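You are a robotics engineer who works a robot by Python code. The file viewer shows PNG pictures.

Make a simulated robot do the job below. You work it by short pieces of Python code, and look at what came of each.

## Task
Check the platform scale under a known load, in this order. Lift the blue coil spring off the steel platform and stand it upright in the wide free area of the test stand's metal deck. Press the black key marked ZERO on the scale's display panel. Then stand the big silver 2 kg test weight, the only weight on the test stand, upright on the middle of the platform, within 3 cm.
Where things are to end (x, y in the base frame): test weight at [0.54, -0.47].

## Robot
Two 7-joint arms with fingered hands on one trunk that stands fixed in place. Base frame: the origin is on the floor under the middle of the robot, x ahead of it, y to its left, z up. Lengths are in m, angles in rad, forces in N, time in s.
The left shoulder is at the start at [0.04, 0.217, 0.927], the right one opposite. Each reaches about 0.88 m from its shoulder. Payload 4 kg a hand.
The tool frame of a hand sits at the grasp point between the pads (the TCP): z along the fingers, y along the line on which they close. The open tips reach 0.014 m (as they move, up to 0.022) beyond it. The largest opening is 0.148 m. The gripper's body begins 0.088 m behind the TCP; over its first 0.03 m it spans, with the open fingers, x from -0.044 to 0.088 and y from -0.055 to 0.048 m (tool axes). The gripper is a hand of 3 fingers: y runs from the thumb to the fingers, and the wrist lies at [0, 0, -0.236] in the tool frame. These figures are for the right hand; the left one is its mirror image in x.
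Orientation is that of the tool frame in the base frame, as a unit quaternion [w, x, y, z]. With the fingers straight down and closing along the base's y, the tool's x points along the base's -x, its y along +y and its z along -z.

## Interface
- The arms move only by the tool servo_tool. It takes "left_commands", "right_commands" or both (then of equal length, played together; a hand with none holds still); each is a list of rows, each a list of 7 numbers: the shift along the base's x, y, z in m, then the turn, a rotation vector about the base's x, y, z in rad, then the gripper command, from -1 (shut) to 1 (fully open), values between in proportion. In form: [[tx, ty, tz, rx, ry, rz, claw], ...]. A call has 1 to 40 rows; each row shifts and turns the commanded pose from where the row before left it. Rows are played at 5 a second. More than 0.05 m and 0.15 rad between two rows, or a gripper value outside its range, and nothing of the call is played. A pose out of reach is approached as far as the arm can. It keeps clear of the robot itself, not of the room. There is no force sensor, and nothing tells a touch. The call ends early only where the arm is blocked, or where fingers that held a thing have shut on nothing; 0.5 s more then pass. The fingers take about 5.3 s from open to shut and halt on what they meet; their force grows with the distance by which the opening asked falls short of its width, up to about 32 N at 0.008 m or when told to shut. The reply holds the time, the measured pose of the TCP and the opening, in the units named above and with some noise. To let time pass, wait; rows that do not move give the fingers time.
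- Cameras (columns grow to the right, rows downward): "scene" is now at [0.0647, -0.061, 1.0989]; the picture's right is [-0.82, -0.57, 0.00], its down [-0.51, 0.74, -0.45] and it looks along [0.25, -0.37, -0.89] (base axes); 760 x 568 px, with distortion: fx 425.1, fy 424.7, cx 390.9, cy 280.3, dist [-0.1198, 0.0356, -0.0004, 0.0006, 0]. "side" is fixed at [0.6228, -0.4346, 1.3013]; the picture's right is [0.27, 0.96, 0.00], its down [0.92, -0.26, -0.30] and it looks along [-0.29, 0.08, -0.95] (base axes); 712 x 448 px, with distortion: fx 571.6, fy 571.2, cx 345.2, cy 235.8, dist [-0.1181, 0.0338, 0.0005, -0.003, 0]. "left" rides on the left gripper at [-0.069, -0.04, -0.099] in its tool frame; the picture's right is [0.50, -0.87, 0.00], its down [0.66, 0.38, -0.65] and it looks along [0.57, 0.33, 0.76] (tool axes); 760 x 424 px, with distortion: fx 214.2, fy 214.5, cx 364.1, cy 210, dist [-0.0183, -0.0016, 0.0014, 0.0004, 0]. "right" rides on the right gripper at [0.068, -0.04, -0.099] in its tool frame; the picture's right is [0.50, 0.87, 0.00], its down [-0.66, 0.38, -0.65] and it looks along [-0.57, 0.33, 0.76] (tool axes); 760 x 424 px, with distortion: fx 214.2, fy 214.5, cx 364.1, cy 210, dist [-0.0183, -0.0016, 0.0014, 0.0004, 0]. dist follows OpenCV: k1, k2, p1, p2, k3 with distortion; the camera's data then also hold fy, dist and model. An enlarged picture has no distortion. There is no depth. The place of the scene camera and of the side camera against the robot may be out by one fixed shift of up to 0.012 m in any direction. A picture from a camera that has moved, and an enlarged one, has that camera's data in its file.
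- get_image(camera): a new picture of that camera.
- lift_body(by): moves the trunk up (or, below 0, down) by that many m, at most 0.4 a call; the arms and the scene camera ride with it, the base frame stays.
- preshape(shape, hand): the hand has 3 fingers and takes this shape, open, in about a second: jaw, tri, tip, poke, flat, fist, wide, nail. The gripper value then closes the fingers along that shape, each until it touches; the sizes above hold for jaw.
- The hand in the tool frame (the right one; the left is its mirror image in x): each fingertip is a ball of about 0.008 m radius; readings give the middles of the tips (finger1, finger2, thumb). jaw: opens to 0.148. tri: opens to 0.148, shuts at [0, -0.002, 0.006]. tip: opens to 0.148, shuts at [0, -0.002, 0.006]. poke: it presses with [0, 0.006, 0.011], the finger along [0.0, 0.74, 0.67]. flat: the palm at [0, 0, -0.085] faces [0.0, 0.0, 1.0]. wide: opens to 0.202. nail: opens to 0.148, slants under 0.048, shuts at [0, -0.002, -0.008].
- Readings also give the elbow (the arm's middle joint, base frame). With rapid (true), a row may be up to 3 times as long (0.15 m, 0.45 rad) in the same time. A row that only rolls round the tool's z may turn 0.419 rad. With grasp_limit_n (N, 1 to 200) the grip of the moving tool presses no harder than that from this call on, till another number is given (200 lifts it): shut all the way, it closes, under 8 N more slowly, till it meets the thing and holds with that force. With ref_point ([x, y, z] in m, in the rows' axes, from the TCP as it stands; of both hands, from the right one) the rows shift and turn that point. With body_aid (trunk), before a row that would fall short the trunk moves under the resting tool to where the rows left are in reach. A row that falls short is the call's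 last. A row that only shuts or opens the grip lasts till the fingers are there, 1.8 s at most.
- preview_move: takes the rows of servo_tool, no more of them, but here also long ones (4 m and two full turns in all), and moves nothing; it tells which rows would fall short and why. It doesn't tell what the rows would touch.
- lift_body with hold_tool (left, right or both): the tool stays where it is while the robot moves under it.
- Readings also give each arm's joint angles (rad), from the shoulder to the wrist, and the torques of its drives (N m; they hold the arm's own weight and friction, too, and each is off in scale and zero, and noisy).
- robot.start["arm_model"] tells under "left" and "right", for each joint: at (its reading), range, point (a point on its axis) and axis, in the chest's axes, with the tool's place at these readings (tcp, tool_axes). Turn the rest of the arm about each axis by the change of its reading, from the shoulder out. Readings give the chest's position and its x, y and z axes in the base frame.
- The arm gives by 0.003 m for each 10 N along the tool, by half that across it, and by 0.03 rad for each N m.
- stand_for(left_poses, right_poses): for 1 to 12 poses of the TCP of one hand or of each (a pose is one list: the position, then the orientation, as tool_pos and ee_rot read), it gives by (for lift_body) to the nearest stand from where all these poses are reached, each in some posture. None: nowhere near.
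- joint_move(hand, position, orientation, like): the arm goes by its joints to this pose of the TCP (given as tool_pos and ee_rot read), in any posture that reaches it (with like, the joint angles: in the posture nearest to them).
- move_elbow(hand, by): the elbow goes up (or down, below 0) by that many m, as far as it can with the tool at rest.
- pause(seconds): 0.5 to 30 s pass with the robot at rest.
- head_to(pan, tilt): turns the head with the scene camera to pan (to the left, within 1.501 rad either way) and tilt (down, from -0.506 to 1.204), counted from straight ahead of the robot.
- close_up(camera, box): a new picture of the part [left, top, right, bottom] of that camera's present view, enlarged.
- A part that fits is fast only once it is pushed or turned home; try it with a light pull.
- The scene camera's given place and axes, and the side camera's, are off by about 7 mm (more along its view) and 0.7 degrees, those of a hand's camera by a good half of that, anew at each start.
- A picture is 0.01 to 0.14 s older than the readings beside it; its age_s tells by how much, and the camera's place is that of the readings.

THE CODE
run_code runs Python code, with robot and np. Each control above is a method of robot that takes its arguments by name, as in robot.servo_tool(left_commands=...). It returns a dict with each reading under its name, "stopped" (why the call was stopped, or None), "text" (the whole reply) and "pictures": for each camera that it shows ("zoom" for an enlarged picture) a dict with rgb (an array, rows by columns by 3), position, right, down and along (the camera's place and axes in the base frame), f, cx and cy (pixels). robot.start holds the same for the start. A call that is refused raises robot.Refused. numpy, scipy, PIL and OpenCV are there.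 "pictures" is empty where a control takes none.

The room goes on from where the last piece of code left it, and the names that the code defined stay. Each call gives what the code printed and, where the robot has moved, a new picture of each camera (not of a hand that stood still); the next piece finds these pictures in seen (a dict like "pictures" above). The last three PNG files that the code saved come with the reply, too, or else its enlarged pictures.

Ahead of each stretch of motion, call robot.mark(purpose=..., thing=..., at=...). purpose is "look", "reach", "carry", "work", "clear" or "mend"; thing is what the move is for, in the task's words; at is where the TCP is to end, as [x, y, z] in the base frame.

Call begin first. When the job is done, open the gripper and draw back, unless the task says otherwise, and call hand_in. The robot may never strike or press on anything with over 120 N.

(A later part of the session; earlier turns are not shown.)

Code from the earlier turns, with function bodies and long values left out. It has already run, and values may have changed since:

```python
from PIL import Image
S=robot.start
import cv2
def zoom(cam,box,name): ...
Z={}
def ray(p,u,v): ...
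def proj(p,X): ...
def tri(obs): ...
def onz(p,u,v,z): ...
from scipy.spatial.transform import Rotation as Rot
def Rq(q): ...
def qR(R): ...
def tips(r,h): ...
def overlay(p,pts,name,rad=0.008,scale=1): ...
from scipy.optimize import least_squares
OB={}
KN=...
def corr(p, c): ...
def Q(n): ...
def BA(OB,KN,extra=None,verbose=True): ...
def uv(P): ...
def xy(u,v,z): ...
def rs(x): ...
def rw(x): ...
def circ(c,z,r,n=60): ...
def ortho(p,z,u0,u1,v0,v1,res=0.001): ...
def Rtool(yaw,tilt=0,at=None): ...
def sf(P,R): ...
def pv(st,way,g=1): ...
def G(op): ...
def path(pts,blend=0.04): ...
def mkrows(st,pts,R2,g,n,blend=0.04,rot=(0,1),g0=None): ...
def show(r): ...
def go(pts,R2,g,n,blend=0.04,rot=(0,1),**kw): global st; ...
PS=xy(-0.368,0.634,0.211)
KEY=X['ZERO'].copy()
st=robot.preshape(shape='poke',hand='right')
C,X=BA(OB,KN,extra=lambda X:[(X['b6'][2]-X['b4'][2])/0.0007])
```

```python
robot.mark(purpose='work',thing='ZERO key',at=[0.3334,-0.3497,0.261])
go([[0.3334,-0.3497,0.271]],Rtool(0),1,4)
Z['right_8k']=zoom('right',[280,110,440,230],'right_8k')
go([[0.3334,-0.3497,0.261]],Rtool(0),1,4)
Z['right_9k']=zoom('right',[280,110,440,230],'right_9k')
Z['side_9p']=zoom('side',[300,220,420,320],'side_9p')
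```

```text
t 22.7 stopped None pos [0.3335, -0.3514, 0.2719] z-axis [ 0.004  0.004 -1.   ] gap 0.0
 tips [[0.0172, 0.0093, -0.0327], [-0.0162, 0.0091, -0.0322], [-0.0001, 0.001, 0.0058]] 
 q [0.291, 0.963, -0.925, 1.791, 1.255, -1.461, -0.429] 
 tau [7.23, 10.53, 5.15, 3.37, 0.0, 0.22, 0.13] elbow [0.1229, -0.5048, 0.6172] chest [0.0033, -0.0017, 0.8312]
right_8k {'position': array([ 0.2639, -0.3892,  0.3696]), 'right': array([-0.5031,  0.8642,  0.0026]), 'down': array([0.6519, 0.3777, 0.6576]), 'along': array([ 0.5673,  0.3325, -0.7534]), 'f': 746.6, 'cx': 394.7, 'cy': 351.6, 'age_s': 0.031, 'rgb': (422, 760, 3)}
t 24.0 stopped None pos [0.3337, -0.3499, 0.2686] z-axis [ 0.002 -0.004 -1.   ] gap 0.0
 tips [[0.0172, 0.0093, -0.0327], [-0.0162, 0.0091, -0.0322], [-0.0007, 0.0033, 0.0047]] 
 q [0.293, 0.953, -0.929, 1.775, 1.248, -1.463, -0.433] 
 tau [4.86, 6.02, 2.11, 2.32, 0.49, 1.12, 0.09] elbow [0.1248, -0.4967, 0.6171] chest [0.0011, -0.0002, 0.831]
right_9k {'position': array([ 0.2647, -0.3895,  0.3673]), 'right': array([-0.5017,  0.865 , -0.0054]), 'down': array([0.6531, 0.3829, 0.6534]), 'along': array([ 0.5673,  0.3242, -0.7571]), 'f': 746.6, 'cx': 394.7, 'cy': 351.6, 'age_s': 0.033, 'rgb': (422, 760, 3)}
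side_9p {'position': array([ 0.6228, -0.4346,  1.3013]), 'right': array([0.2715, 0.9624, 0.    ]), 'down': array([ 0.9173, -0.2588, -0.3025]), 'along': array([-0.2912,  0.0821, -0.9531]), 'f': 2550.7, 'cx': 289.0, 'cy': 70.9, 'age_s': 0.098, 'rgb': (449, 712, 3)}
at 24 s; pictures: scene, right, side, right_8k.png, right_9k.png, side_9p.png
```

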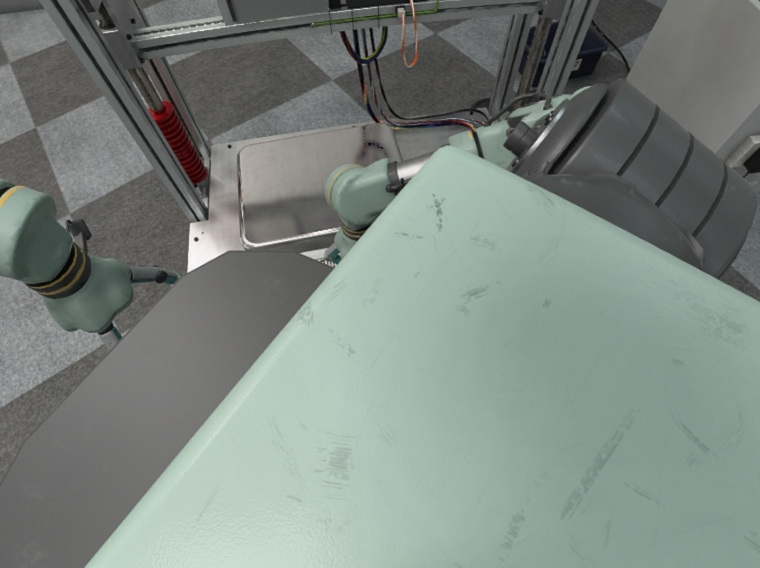

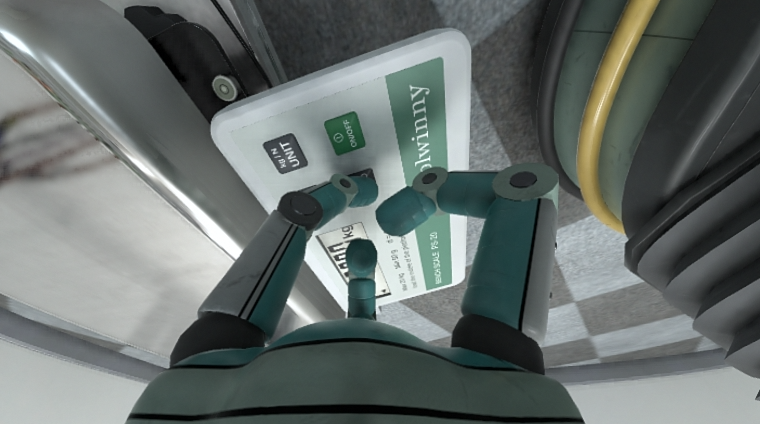

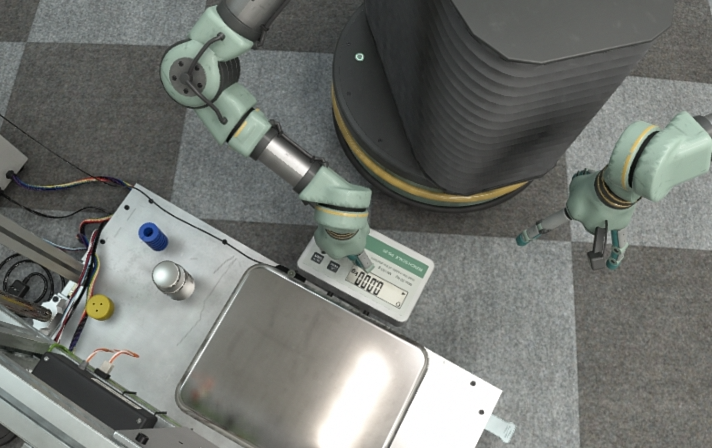

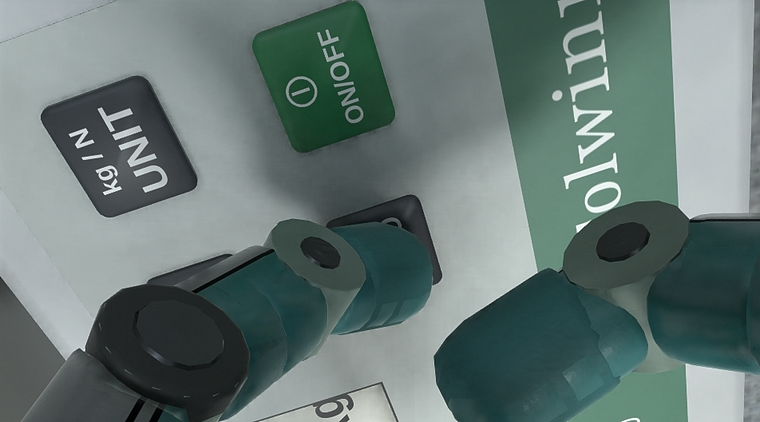

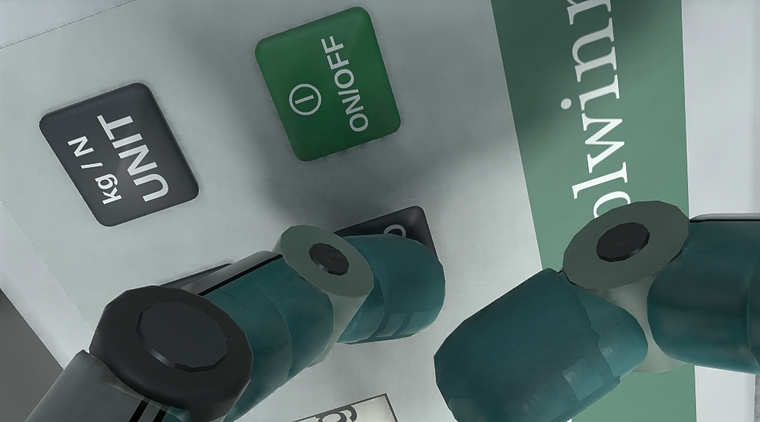

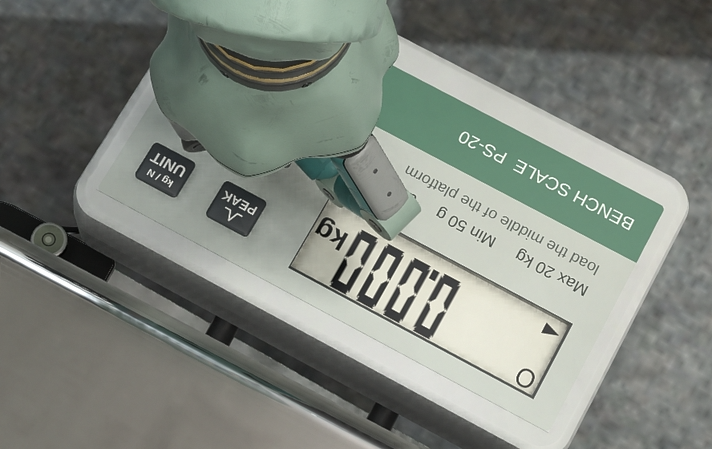

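```python
def fk(q,chest=None):
    m=S['arm_model']['right'];R=np.eye(3);t=np.zeros(3);ax=[];pt=[]
    for i in range(7):
        a=np.array(m['axis'][i]);p=np.array(m['point'][i]);ax.append(R@a);pt.append(R@p+t)
        Ri=Rot.from_rotvec(a/np.linalg.norm(a)*(q[i]-m['at'][i])).as_matrix();t=R@(p-Ri@p)+t;R=R@Ri
    tcp=R@np.array(m['tcp'])+t
    return tcp,np.array([np.cross(a,tcp-p) for a,p in zip(ax,pt)]),pt
tcp,J,_=fk(st['right_joint angles'])
dt=np.array(st['right_joint torques'])-np.array([7.23,10.53,5.15,3.37,0.0,0.22,0.13])
print('force on key',np.linalg.lstsq(J,dt,rcond=None)[0])
a=Z['right_8k']['rgb'];b=Z['right_9k']['rgb'];c=Z['right_7']['rgb']
def H(a,b):
    sf_=cv2.SIFT_create();ka,da=sf_.detectAndCompute(cv2.cvtColor(a,cv2.COLOR_RGB2GRAY),None)
    m=np.zeros(b.shape[:2],np.uint8);m[:195]=255;m[:230,:220]=255
    kb,db=sf_.detectAndCompute(cv2.cvtColor(b,cv2.COLOR_RGB2GRAY),m)
    ms=[x for x,y in cv2.BFMatcher().knnMatch(da,db,k=2) if x.distance<.75*y.distance]
    Hm,inl=cv2.findHomography(np.float32([ka[x.queryIdx].pt for x in ms]),np.float32([kb[x.trainIdx].pt for x in ms]),cv2.RANSAC,1.2);print(inl.sum());return Hm
ims=[cv2.warpPerspective(i,H(i,b),(760,422)) for i in (c,a)]+[b]
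out=np.hstack([cv2.resize(i[185:300,340:460],None,fx=4,fy=4,interpolation=cv2.INTER_CUBIC) for i in ims])
out[::40,:]=(255,0,0);out[:,::40]=(255,0,0)
Image.fromarray(out).save('o1.png')
kc=onz(Q('right_9k'),420,207,0.25);print('px per mm sink',proj(Q('right_9k'),kc+0.001*np.array([.1,-.1,-.99]))-proj(Q('right_9k'),kc))
```

```text
force on key [  2.7626   4.0341 -14.9114]
48
118
px per mm sink [-0.8671 -2.6057]
at 24 s; pictures: o1.png
```

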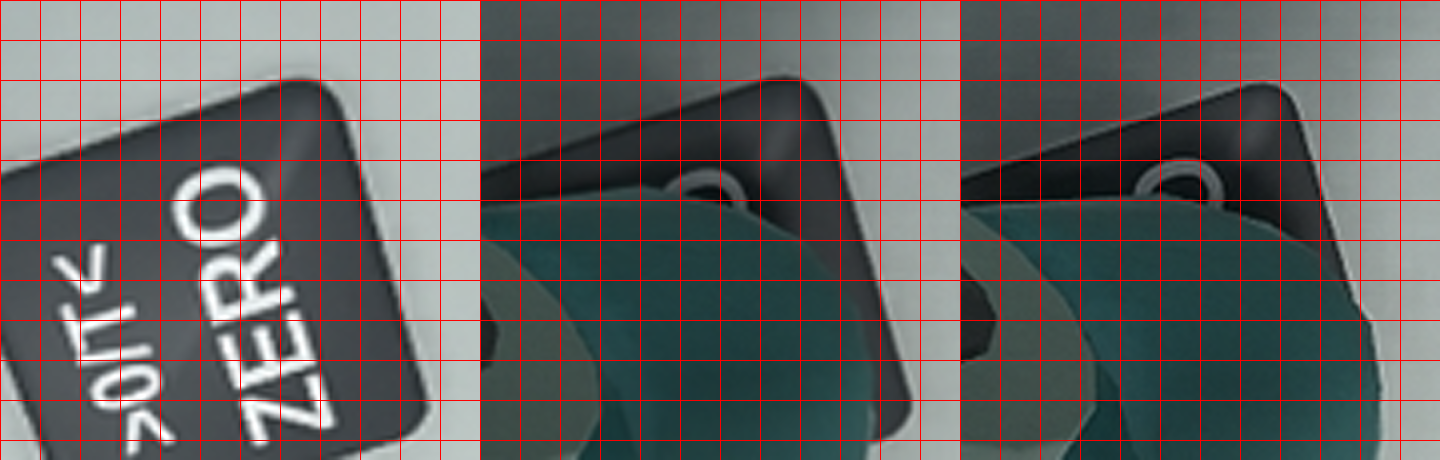

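```python
robot.mark(purpose='clear',thing='ZERO key',at=[0.33,-0.365,0.32])
go([[0.3337,-0.3499,0.305],[0.33,-0.37,0.325]],Rtool(0),1,5,blend=0.02)
st=robot.preshape(shape='jaw',hand='right');show(st)
Z['right_10k']=zoom('right',[280,110,480,270],'right_10k')
s=least_squares(rw,[.28,-.69,.031,.28,.027,.24]);WT=s.x;print(WT)
prof=[(0.160,.031),(0.230,.031),(0.234,.027),(0.234,.021),(0.238,.018),(0.252,.028),(0.257,.028),(0.261,.024)]
pts=sum([circ(WT,z,r,90) for z,r in prof],[])
overlay(Q('right_6w'),pts,'o1',0.00005,2);overlay(Q('right_4w'),pts,'o2',0.00005,2)
```

```text
t 25.6 stopped None pos [0.3293, -0.3677, 0.317] z-axis [-0.004  0.    -1.   ] gap 0.0
 tips [[0.0172, 0.0093, -0.0327], [-0.0162, 0.0091, -0.0322], [-0.0004, -0.0006, 0.0059]] 
 q [0.325, 1.072, -0.913, 1.909, 1.361, -1.522, -0.38] 
 tau [7.99, 11.36, 5.9, 2.93, 0.14, 0.16, 0.09] elbow [0.1186, -0.525, 0.6527] chest [0.0038, -0.0011, 0.8319]
t 26.5 stopped None pos [0.3293, -0.3677, 0.3168] z-axis [-0.002  0.    -1.   ] gap 0.1392
 tips [[0.0685, 0.0409, 0.0062], [-0.0692, 0.0403, 0.0054], [0.0001, -0.081, 0.0066]] 
 q [0.325, 1.072, -0.913, 1.908, 1.361, -1.522, -0.377] 
 tau [8.04, 11.03, 5.62, 3.35, 0.01, -0.01, 0.08] elbow [0.1186, -0.525, 0.6527] chest [0.0037, -0.0011, 0.8319]
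right_10k {'position': array([ 0.2606, -0.4078,  0.4166]), 'right': array([-0.4945,  0.8692,  0.0002]), 'down': array([0.66  , 0.3754, 0.6506]), 'along': array([ 0.5655,  0.322 , -0.7593]), 'f': 559.7, 'cx': 337.8, 'cy': 264.1, 'age_s': 0.03, 'rgb': (422, 760, 3)}
[ 0.2923 -0.682   0.0309  0.2556  0.0282  0.2291]
at 27 s; pictures: scene, right, side, right_10k.png, o1.png, o2.png
```

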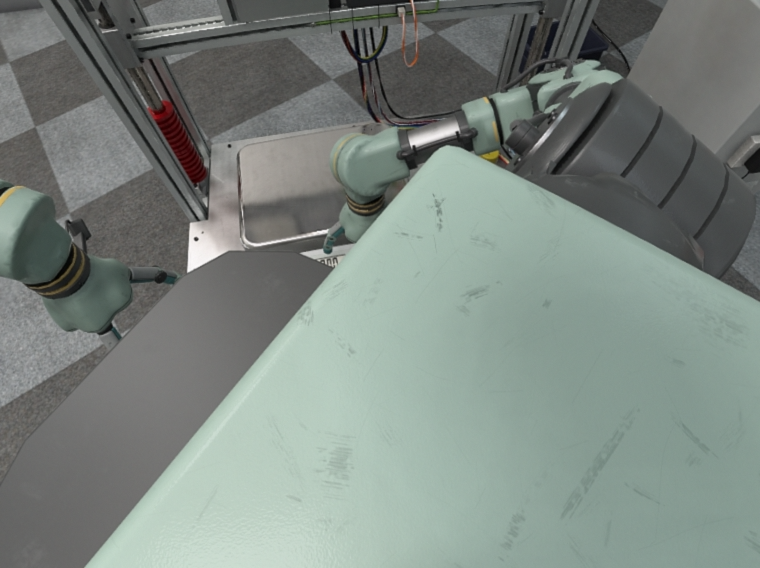

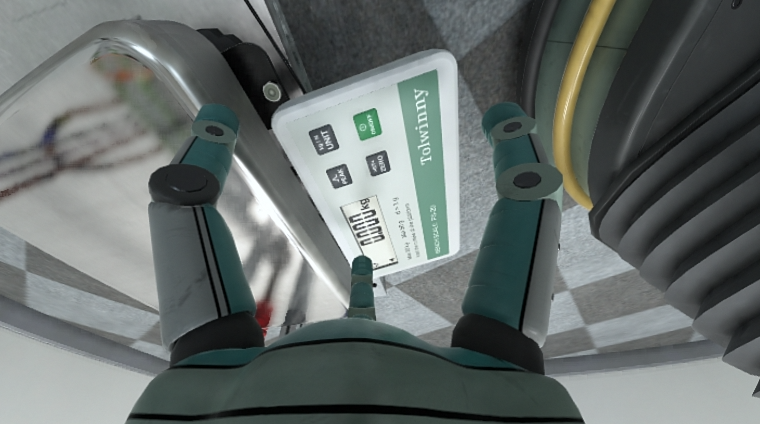

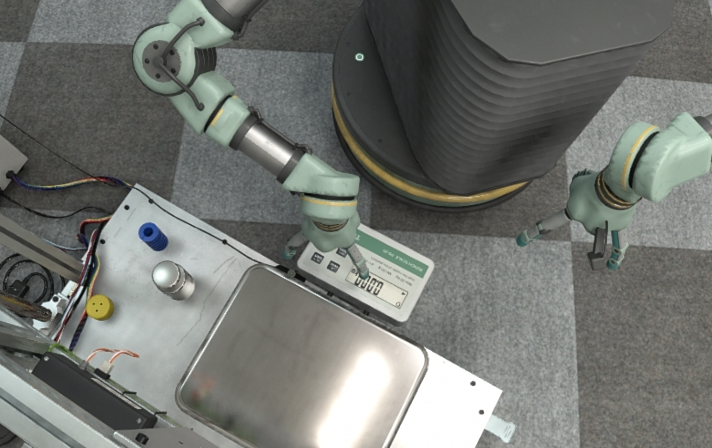

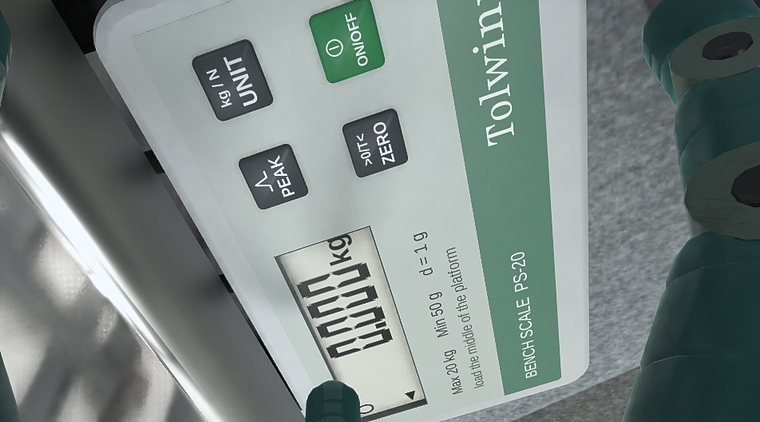

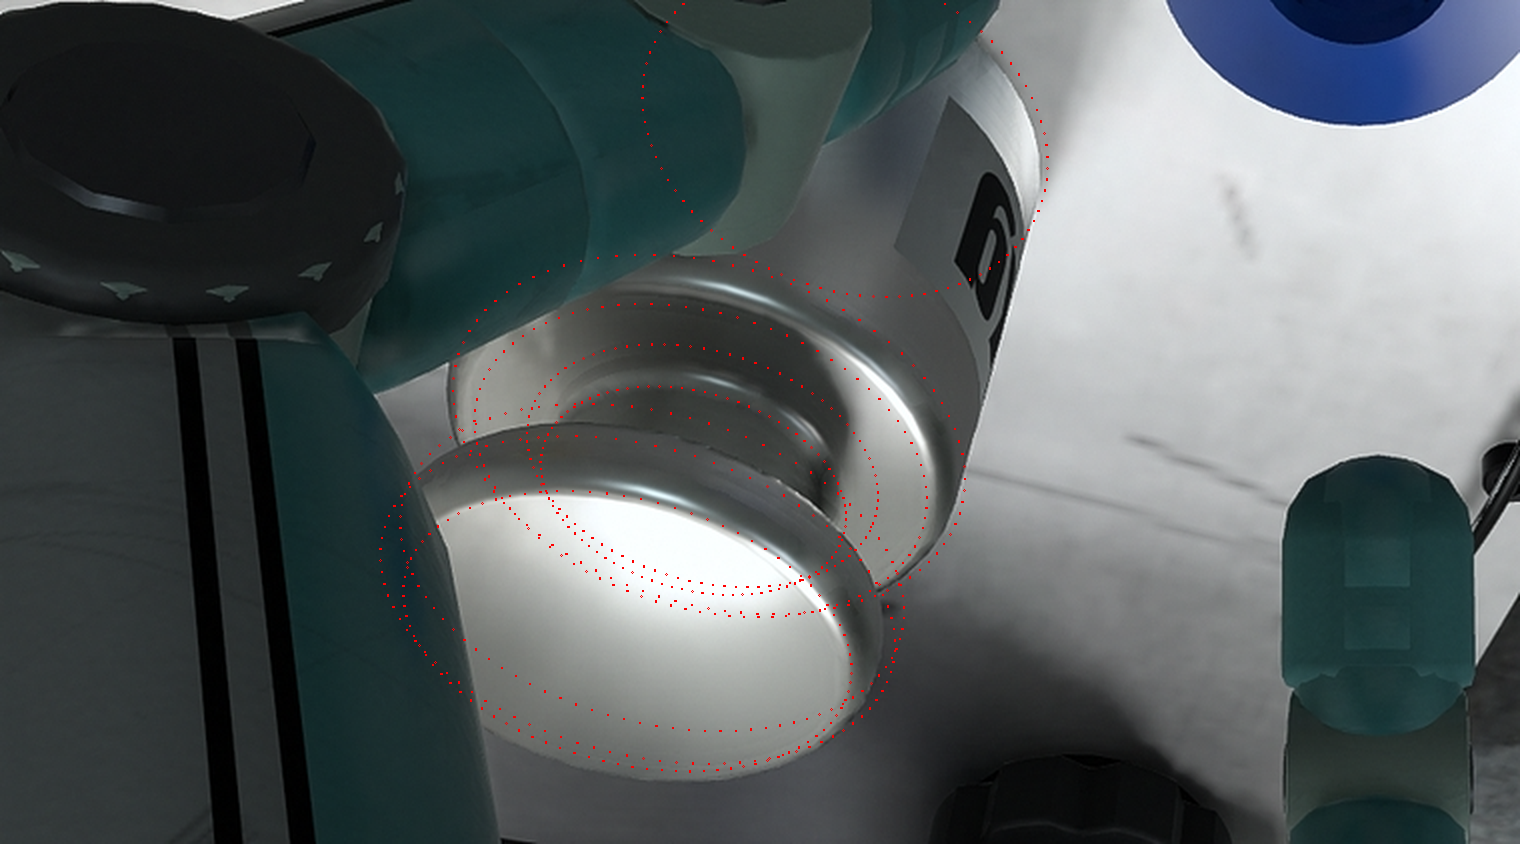

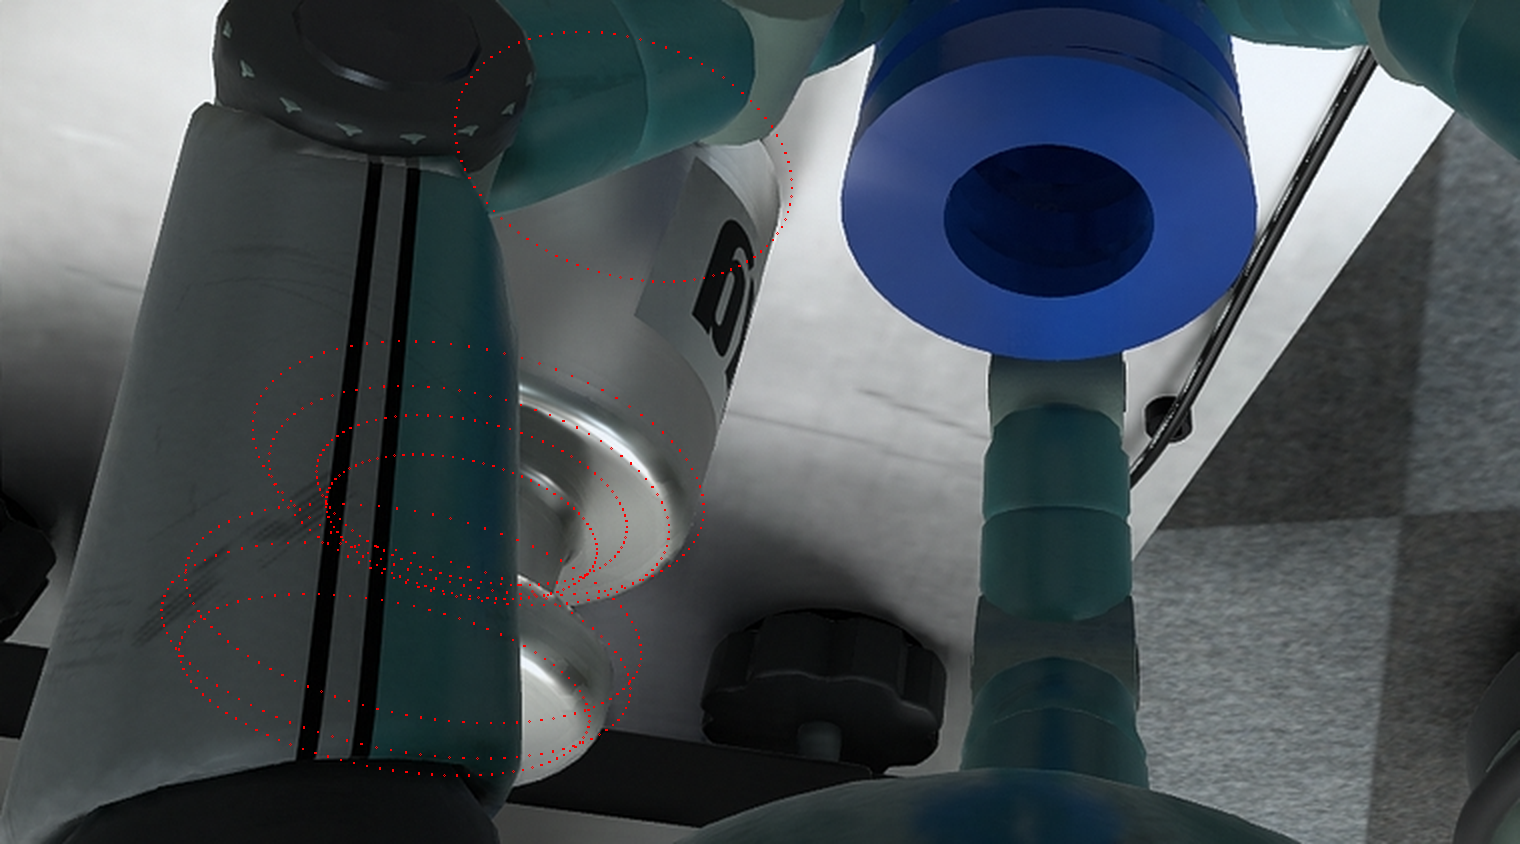

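```python
robot.mark(purpose='reach',thing='2 kg test weight',at=[0.292,-0.682,0.252])
go([[0.305,-0.56,0.345],[0.292,-0.682,0.32],[0.292,-0.682,0.292]],Rtool(0),G(0.084),14,blend=0.08)
Z['right_11w']=zoom('right',[270,80,460,230],'right_11w')
prof=[(0.160,.030),(0.231,.030),(0.258,.026)]
pts=sum([circ(WT,z,r,60) for z,r in prof],[])
overlay(Q('right_11w'),pts,'right_11w',0.00005,2)
```

```text
t 29.9 stopped None pos [0.2914, -0.6816, 0.2923] z-axis [-0.006  0.004 -1.   ] gap 0.0835
 tips [[0.0428, 0.0247, 0.0054], [-0.0435, 0.0251, 0.0058], [0.0, -0.0508, 0.0066]] 
 q [0.248, 1.19, -0.744, 0.899, 1.866, -1.147, -1.742] 
 tau [6.86, 17.55, 4.61, -0.26, -0.06, 0.13, 0.12] elbow [0.0989, -0.5478, 0.6864] chest [0.0026, -0.003, 0.8311]
right_11w {'position': array([ 0.2236, -0.7224,  0.3913]), 'right': array([-0.5038,  0.8639,  0.0039]), 'down': array([0.6553, 0.3792, 0.6532]), 'along': array([ 0.5627,  0.3316, -0.7572]), 'f': 595.1, 'cx': 377.7, 'cy': 365.8, 'age_s': 0.033, 'rgb': (422, 760, 3)}
at 30 s; pictures: scene, right, side, right_11w.png
```

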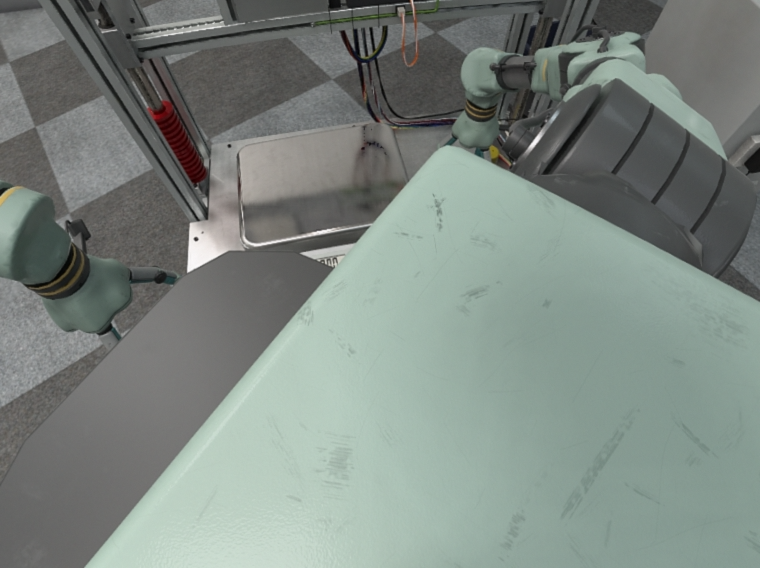

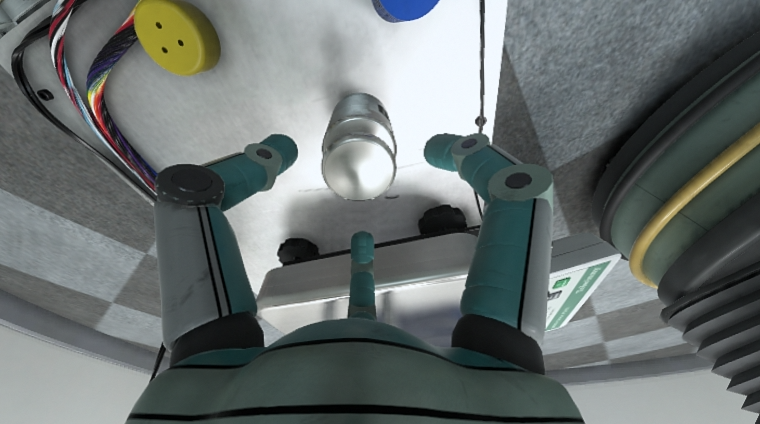

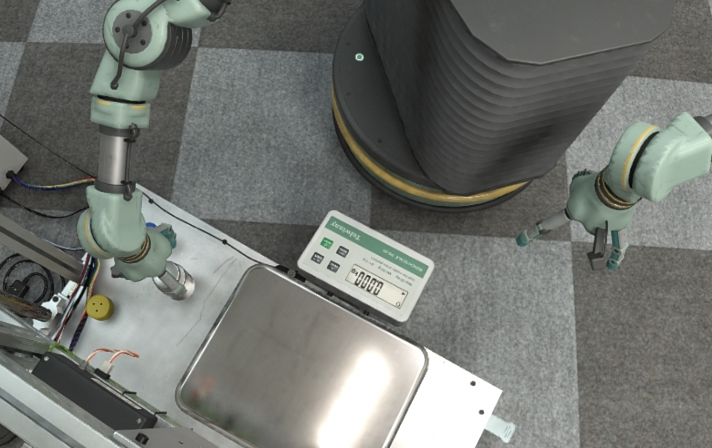

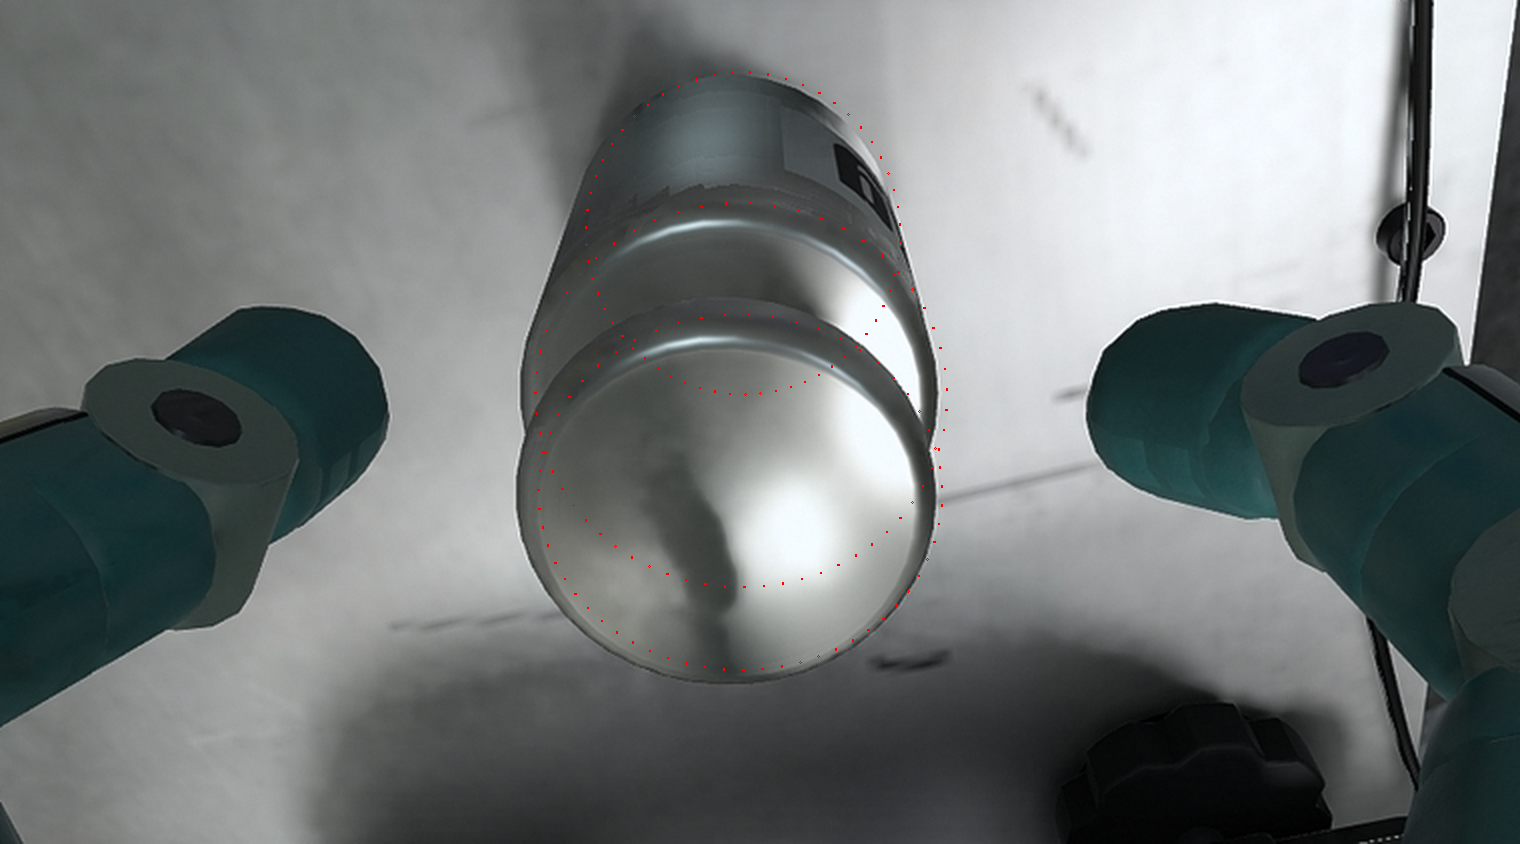

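```python
go([[0.2928,-0.683,0.2515]],Rtool(0),G(0.078),4)
st=robot.servo_tool(right_commands=[[0,0,0,0,0,0,-1]],grasp_limit_n=200);show(st)
GW=st
Z['right_12w']=zoom('right',[270,90,460,250],'right_12w')
Z['side_12w']=zoom('side',[120,240,220,315],'side_12w')
```

```text
t 31.2 stopped None pos [0.2924, -0.6843, 0.2509] z-axis [ 0.004 -0.004 -1.   ] gap 0.0774
 tips [[0.0416, 0.0236, 0.0061], [-0.041, 0.0232, 0.0064], [-0.0001, -0.0472, 0.0059]] 
 q [0.325, 1.042, -0.724, 0.641, 1.824, -1.127, -1.897] 
 tau [6.78, 17.43, 3.44, 0.06, -0.06, 0.14, 0.12] elbow [0.1261, -0.5203, 0.6502] chest [0.0027, -0.0029, 0.8311]
t 35.2 stopped None pos [0.2903, -0.6835, 0.2528] z-axis [-0.008   0.012  -0.9999] gap 0.034
 tips [[0.0171, 0.0093, 0.0047], [-0.0224, 0.0119, 0.0047], [0.0001, -0.0222, 0.0052]] 
 q [0.335, 1.037, -0.721, 0.616, 1.841, -1.157, -1.915] 
 tau [9.19, 15.03, 4.26, 0.62, 0.32, 0.96, 0.14] elbow [0.1256, -0.519, 0.6517] chest [0.0025, -0.0027, 0.8311]
right_12w {'position': array([ 0.2214, -0.7242,  0.3518]), 'right': array([-0.4976,  0.8672,  0.0154]), 'down': array([0.6621, 0.3684, 0.6527]), 'along': array([ 0.5603,  0.335 , -0.7575]), 'f': 559.0, 'cx': 377.7, 'cy': 316.9, 'age_s': 0.034, 'rgb': (422, 760, 3)}
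side_12w {'position': array([ 0.6228, -0.4346,  1.3013]), 'right': array([0.2715, 0.9624, 0.    ]), 'down': array([ 0.9173, -0.2588, -0.3025]), 'along': array([-0.2912,  0.0821, -0.9531]), 'f': 3359.2, 'cx': 1397.8, 'cy': -24.8, 'age_s': 0.1, 'rgb': (449, 712, 3)}
at 35 s; pictures: scene, right, side, right_12w.png, side_12w.png
```

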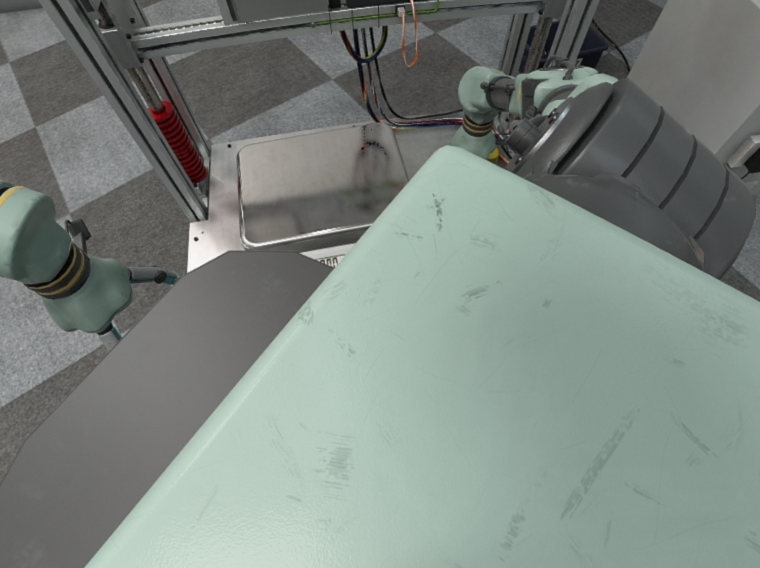

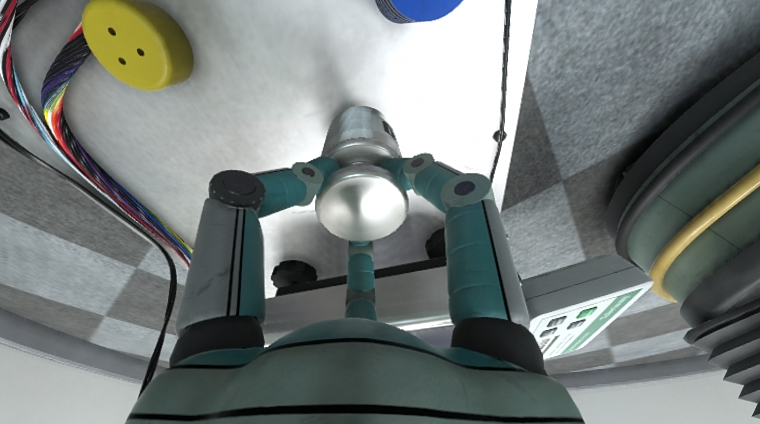

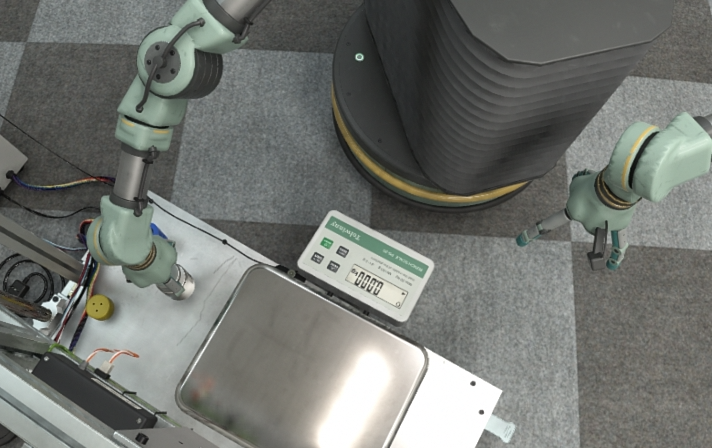

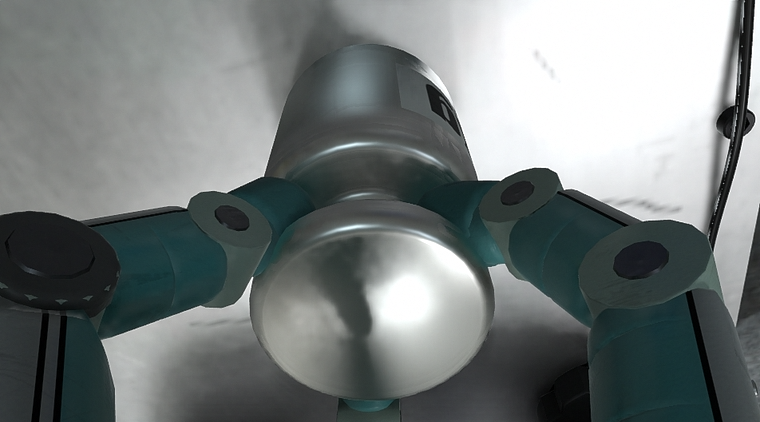

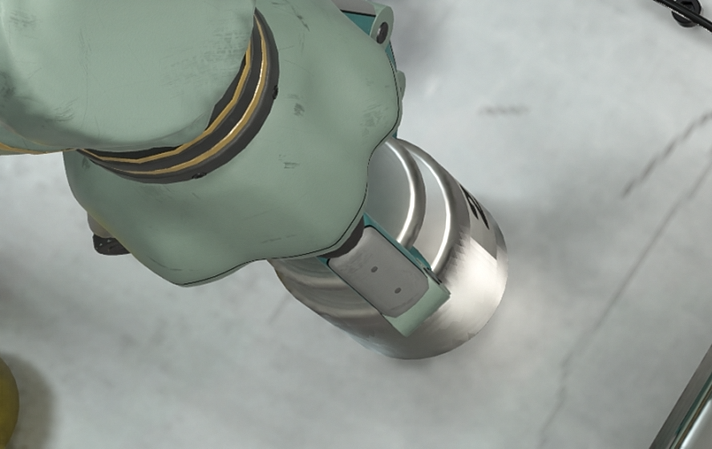

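```python
robot.mark(purpose='carry',thing='2 kg test weight',at=[0.54,-0.474,0.371])
P=np.array(st['right_tool_pos'])
go([P+[0,0,0.04]],None,-1,5)
Z['right_13w']=zoom('right',[270,90,460,250],'right_13w')
ortho(Q('side_0'),0.274,-.25,.35,.5,.95,0.0008).save('o1.png')
```

```text
t 37.4 stopped None pos [0.2943, -0.6835, 0.2914] z-axis [ 0.004 -0.    -1.   ] gap 0.0333
 tips [[0.0171, 0.0093, 0.0047], [-0.0234, 0.0116, 0.0049], [0.0005, -0.0217, 0.0039]] 
 q [0.246, 1.183, -0.721, 0.888, 1.852, -1.15, -1.738] 
 tau [12.08, 26.61, 8.49, -0.35, 0.0, 0.1, 0.12] elbow [0.099, -0.5462, 0.6866] chest [0.0032, -0.0036, 0.8315]
right_13w {'position': array([ 0.2256, -0.7247,  0.3902]), 'right': array([-0.4991,  0.8666, -0.0017]), 'down': array([0.6525, 0.3771, 0.6572]), 'along': array([ 0.5702,  0.3268, -0.7537]), 'f': 559.0, 'cx': 377.7, 'cy': 316.9, 'age_s': 0.038, 'rgb': (422, 760, 3)}
at 37 s; pictures: scene, right, side, right_13w.png, o1.png
```

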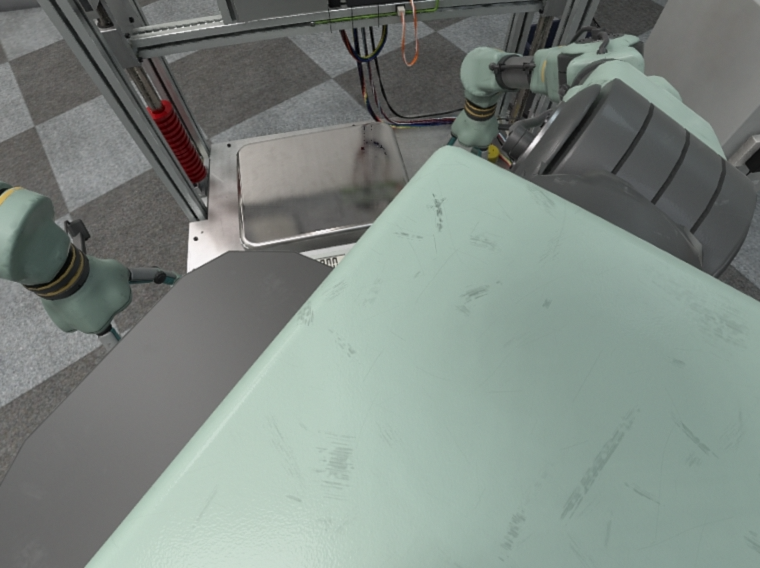

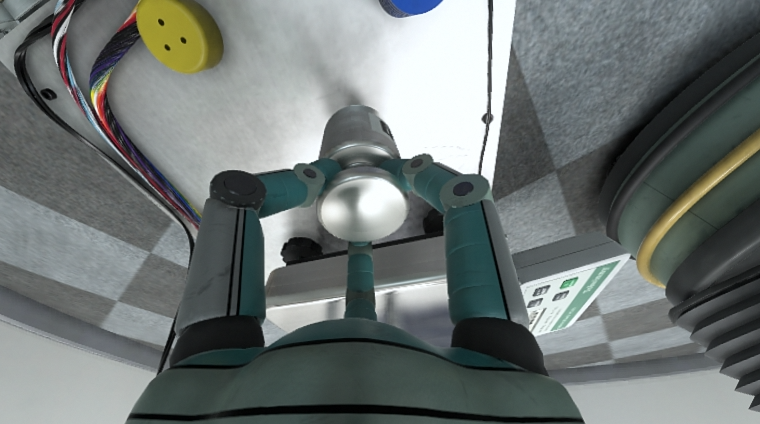

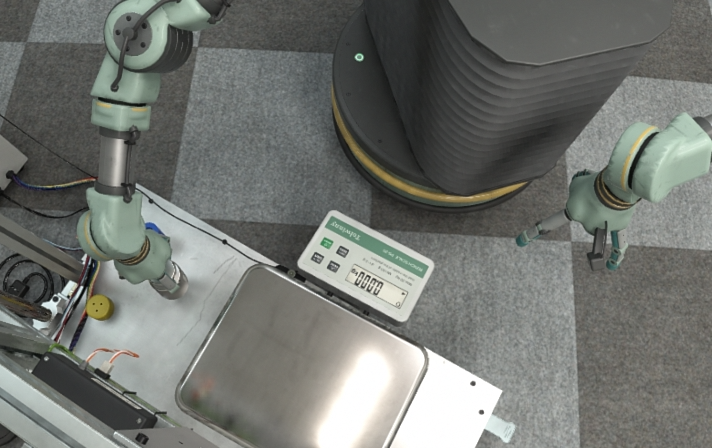

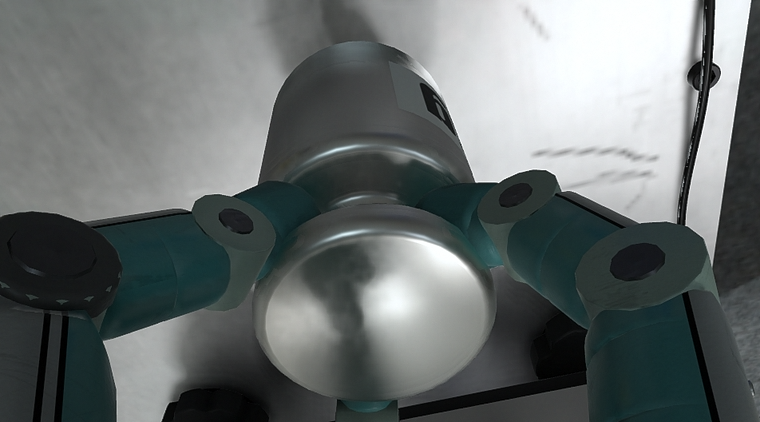

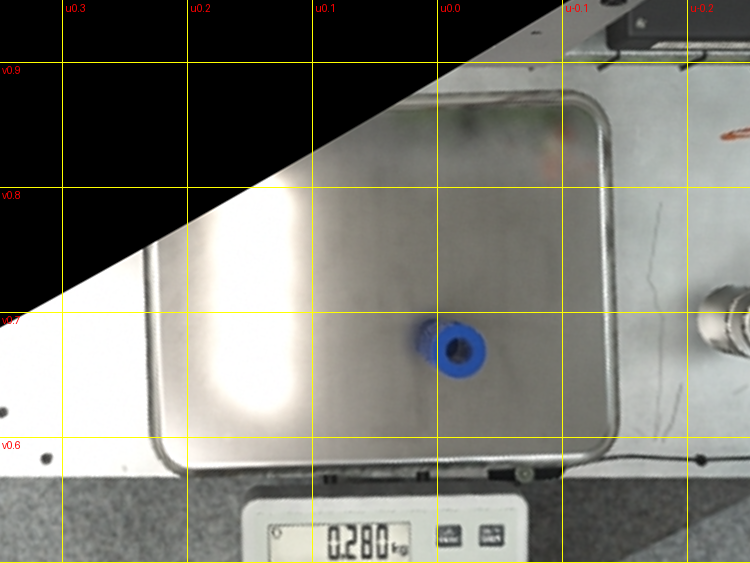

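```python
go([[0.296,-0.678,0.42],[0.54,-0.472,0.42],[0.54,-0.472,0.386]],None,-1,22,blend=0.07)
Z['right_14w']=zoom('right',[270,90,460,250],'right_14w')
Z['scene_14w']=zoom('scene',[250,110,380,220],'scene_14w')
```

```text
t 42.5 stopped None pos [0.5399, -0.4732, 0.3859] z-axis [ 0.004 -0.    -1.   ] gap 0.0333
 tips [[0.0171, 0.0093, 0.0047], [-0.0234, 0.0116, 0.0049], [0.0005, -0.0217, 0.0039]] 
 q [0.846, 0.791, -0.799, 1.016, 1.599, -1.777, -0.96] 
 tau [26.56, 11.24, 10.06, 5.95, 0.01, 0.09, 0.12] elbow [0.2582, -0.4624, 0.668] chest [0.0048, -0.0022, 0.8325]
right_14w {'position': array([ 0.4704, -0.5131,  0.4857]), 'right': array([-0.4971,  0.8677, -0.0017]), 'down': array([0.6547, 0.3762, 0.6556]), 'along': array([ 0.5696,  0.3248, -0.7551]), 'f': 559.0, 'cx': 377.7, 'cy': 316.9, 'age_s': 0.046, 'rgb': (422, 760, 3)}
scene_14w {'position': array([ 0.0676, -0.0626,  1.0033]), 'right': array([-0.8226, -0.5687,  0.0036]), 'down': array([-0.5107,  0.736 , -0.4445]), 'along': array([ 0.2501, -0.3674, -0.8958]), 'f': 2091.4, 'cx': 764.9, 'cy': 865.8, 'age_s': 0.032, 'rgb': (568, 760, 3)}
at 43 s; pictures: scene, right, side, right_14w.png, scene_14w.png
```

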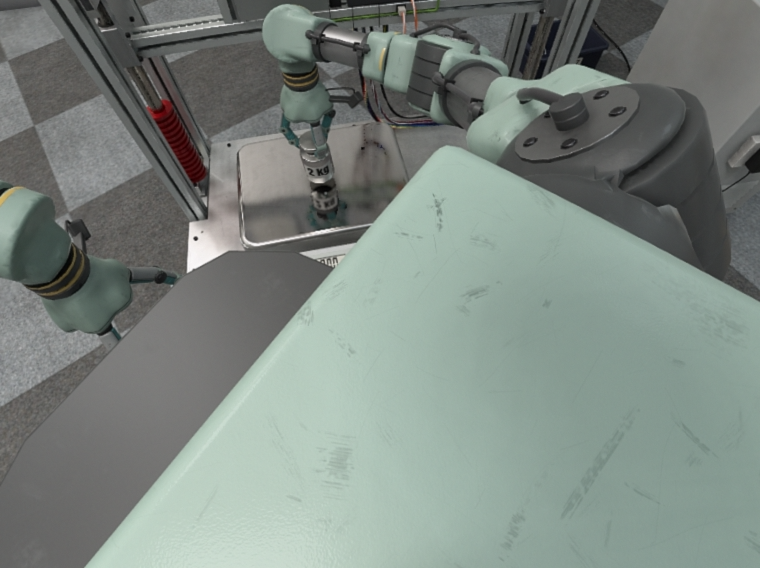

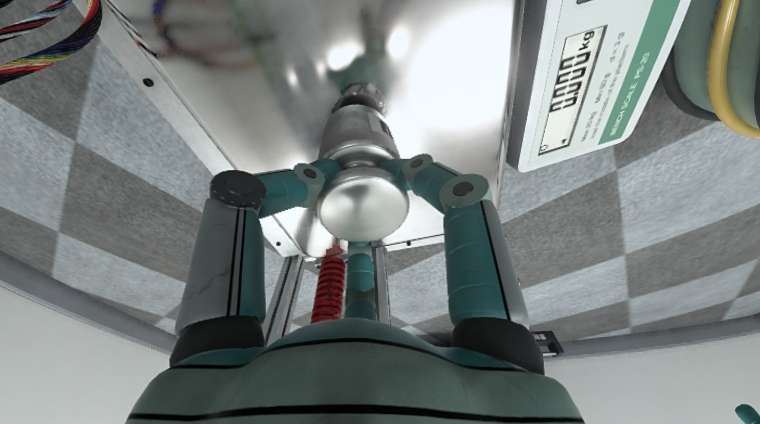

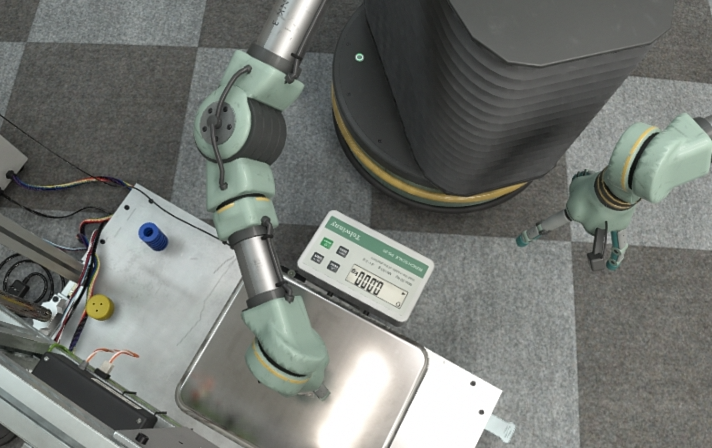

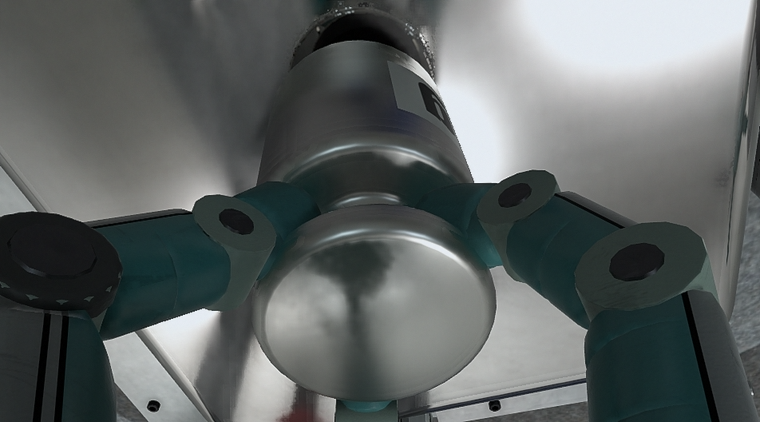

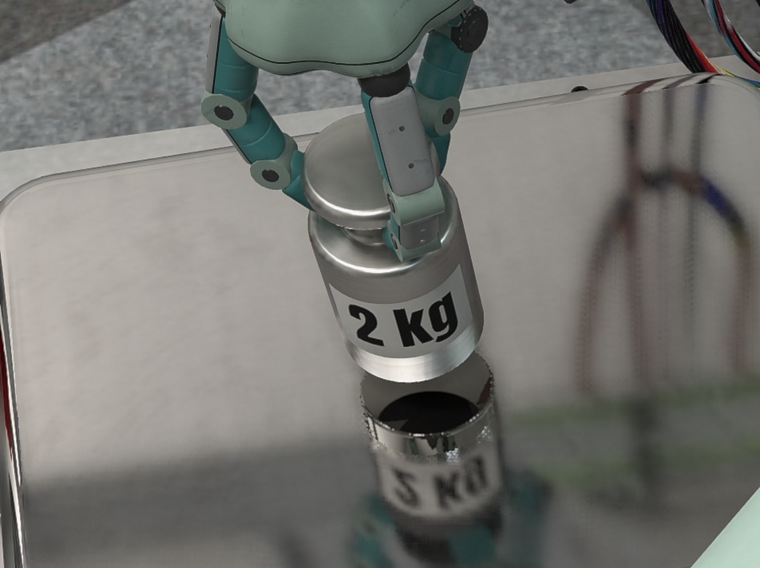

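```python
go([[0.5395,-0.472,0.368]],None,-1,6)
Z['scene_15w']=zoom('scene',[250,110,380,220],'scene_15w')
Z['side_15p']=zoom('side',[300,220,420,320],'side_15p')
```

```text
t 44.0 stopped None pos [0.5385, -0.4713, 0.3692] z-axis [ 0.002 -0.    -1.   ] gap 0.0333
 tips [[0.0171, 0.0093, 0.0047], [-0.0234, 0.0116, 0.0049], [0.0005, -0.0217, 0.0039]] 
 q [0.831, 0.766, -0.798, 0.974, 1.566, -1.728, -1.0] 
 tau [27.08, 11.7, 9.41, 5.77, -0.05, 0.04, 0.09] elbow [0.2596, -0.4549, 0.6597] chest [0.0049, -0.0021, 0.8325]
scene_15w {'position': array([ 0.0677, -0.0626,  1.0033]), 'right': array([-0.8226, -0.5687,  0.0037]), 'down': array([-0.5107,  0.7359, -0.4444]), 'along': array([ 0.25  , -0.3675, -0.8958]), 'f': 2091.4, 'cx': 764.9, 'cy': 865.8, 'age_s': 0.035, 'rgb': (568, 760, 3)}
side_15p {'position': array([ 0.6228, -0.4346,  1.3013]), 'right': array([0.2715, 0.9624, 0.    ]), 'down': array([ 0.9173, -0.2588, -0.3025]), 'along': array([-0.2912,  0.0821, -0.9531]), 'f': 2550.7, 'cx': 289.0, 'cy': 70.9, 'age_s': 0.114, 'rgb': (449, 712, 3)}
at 44 s; pictures: scene, right, side, scene_15w.png, side_15p.png
```

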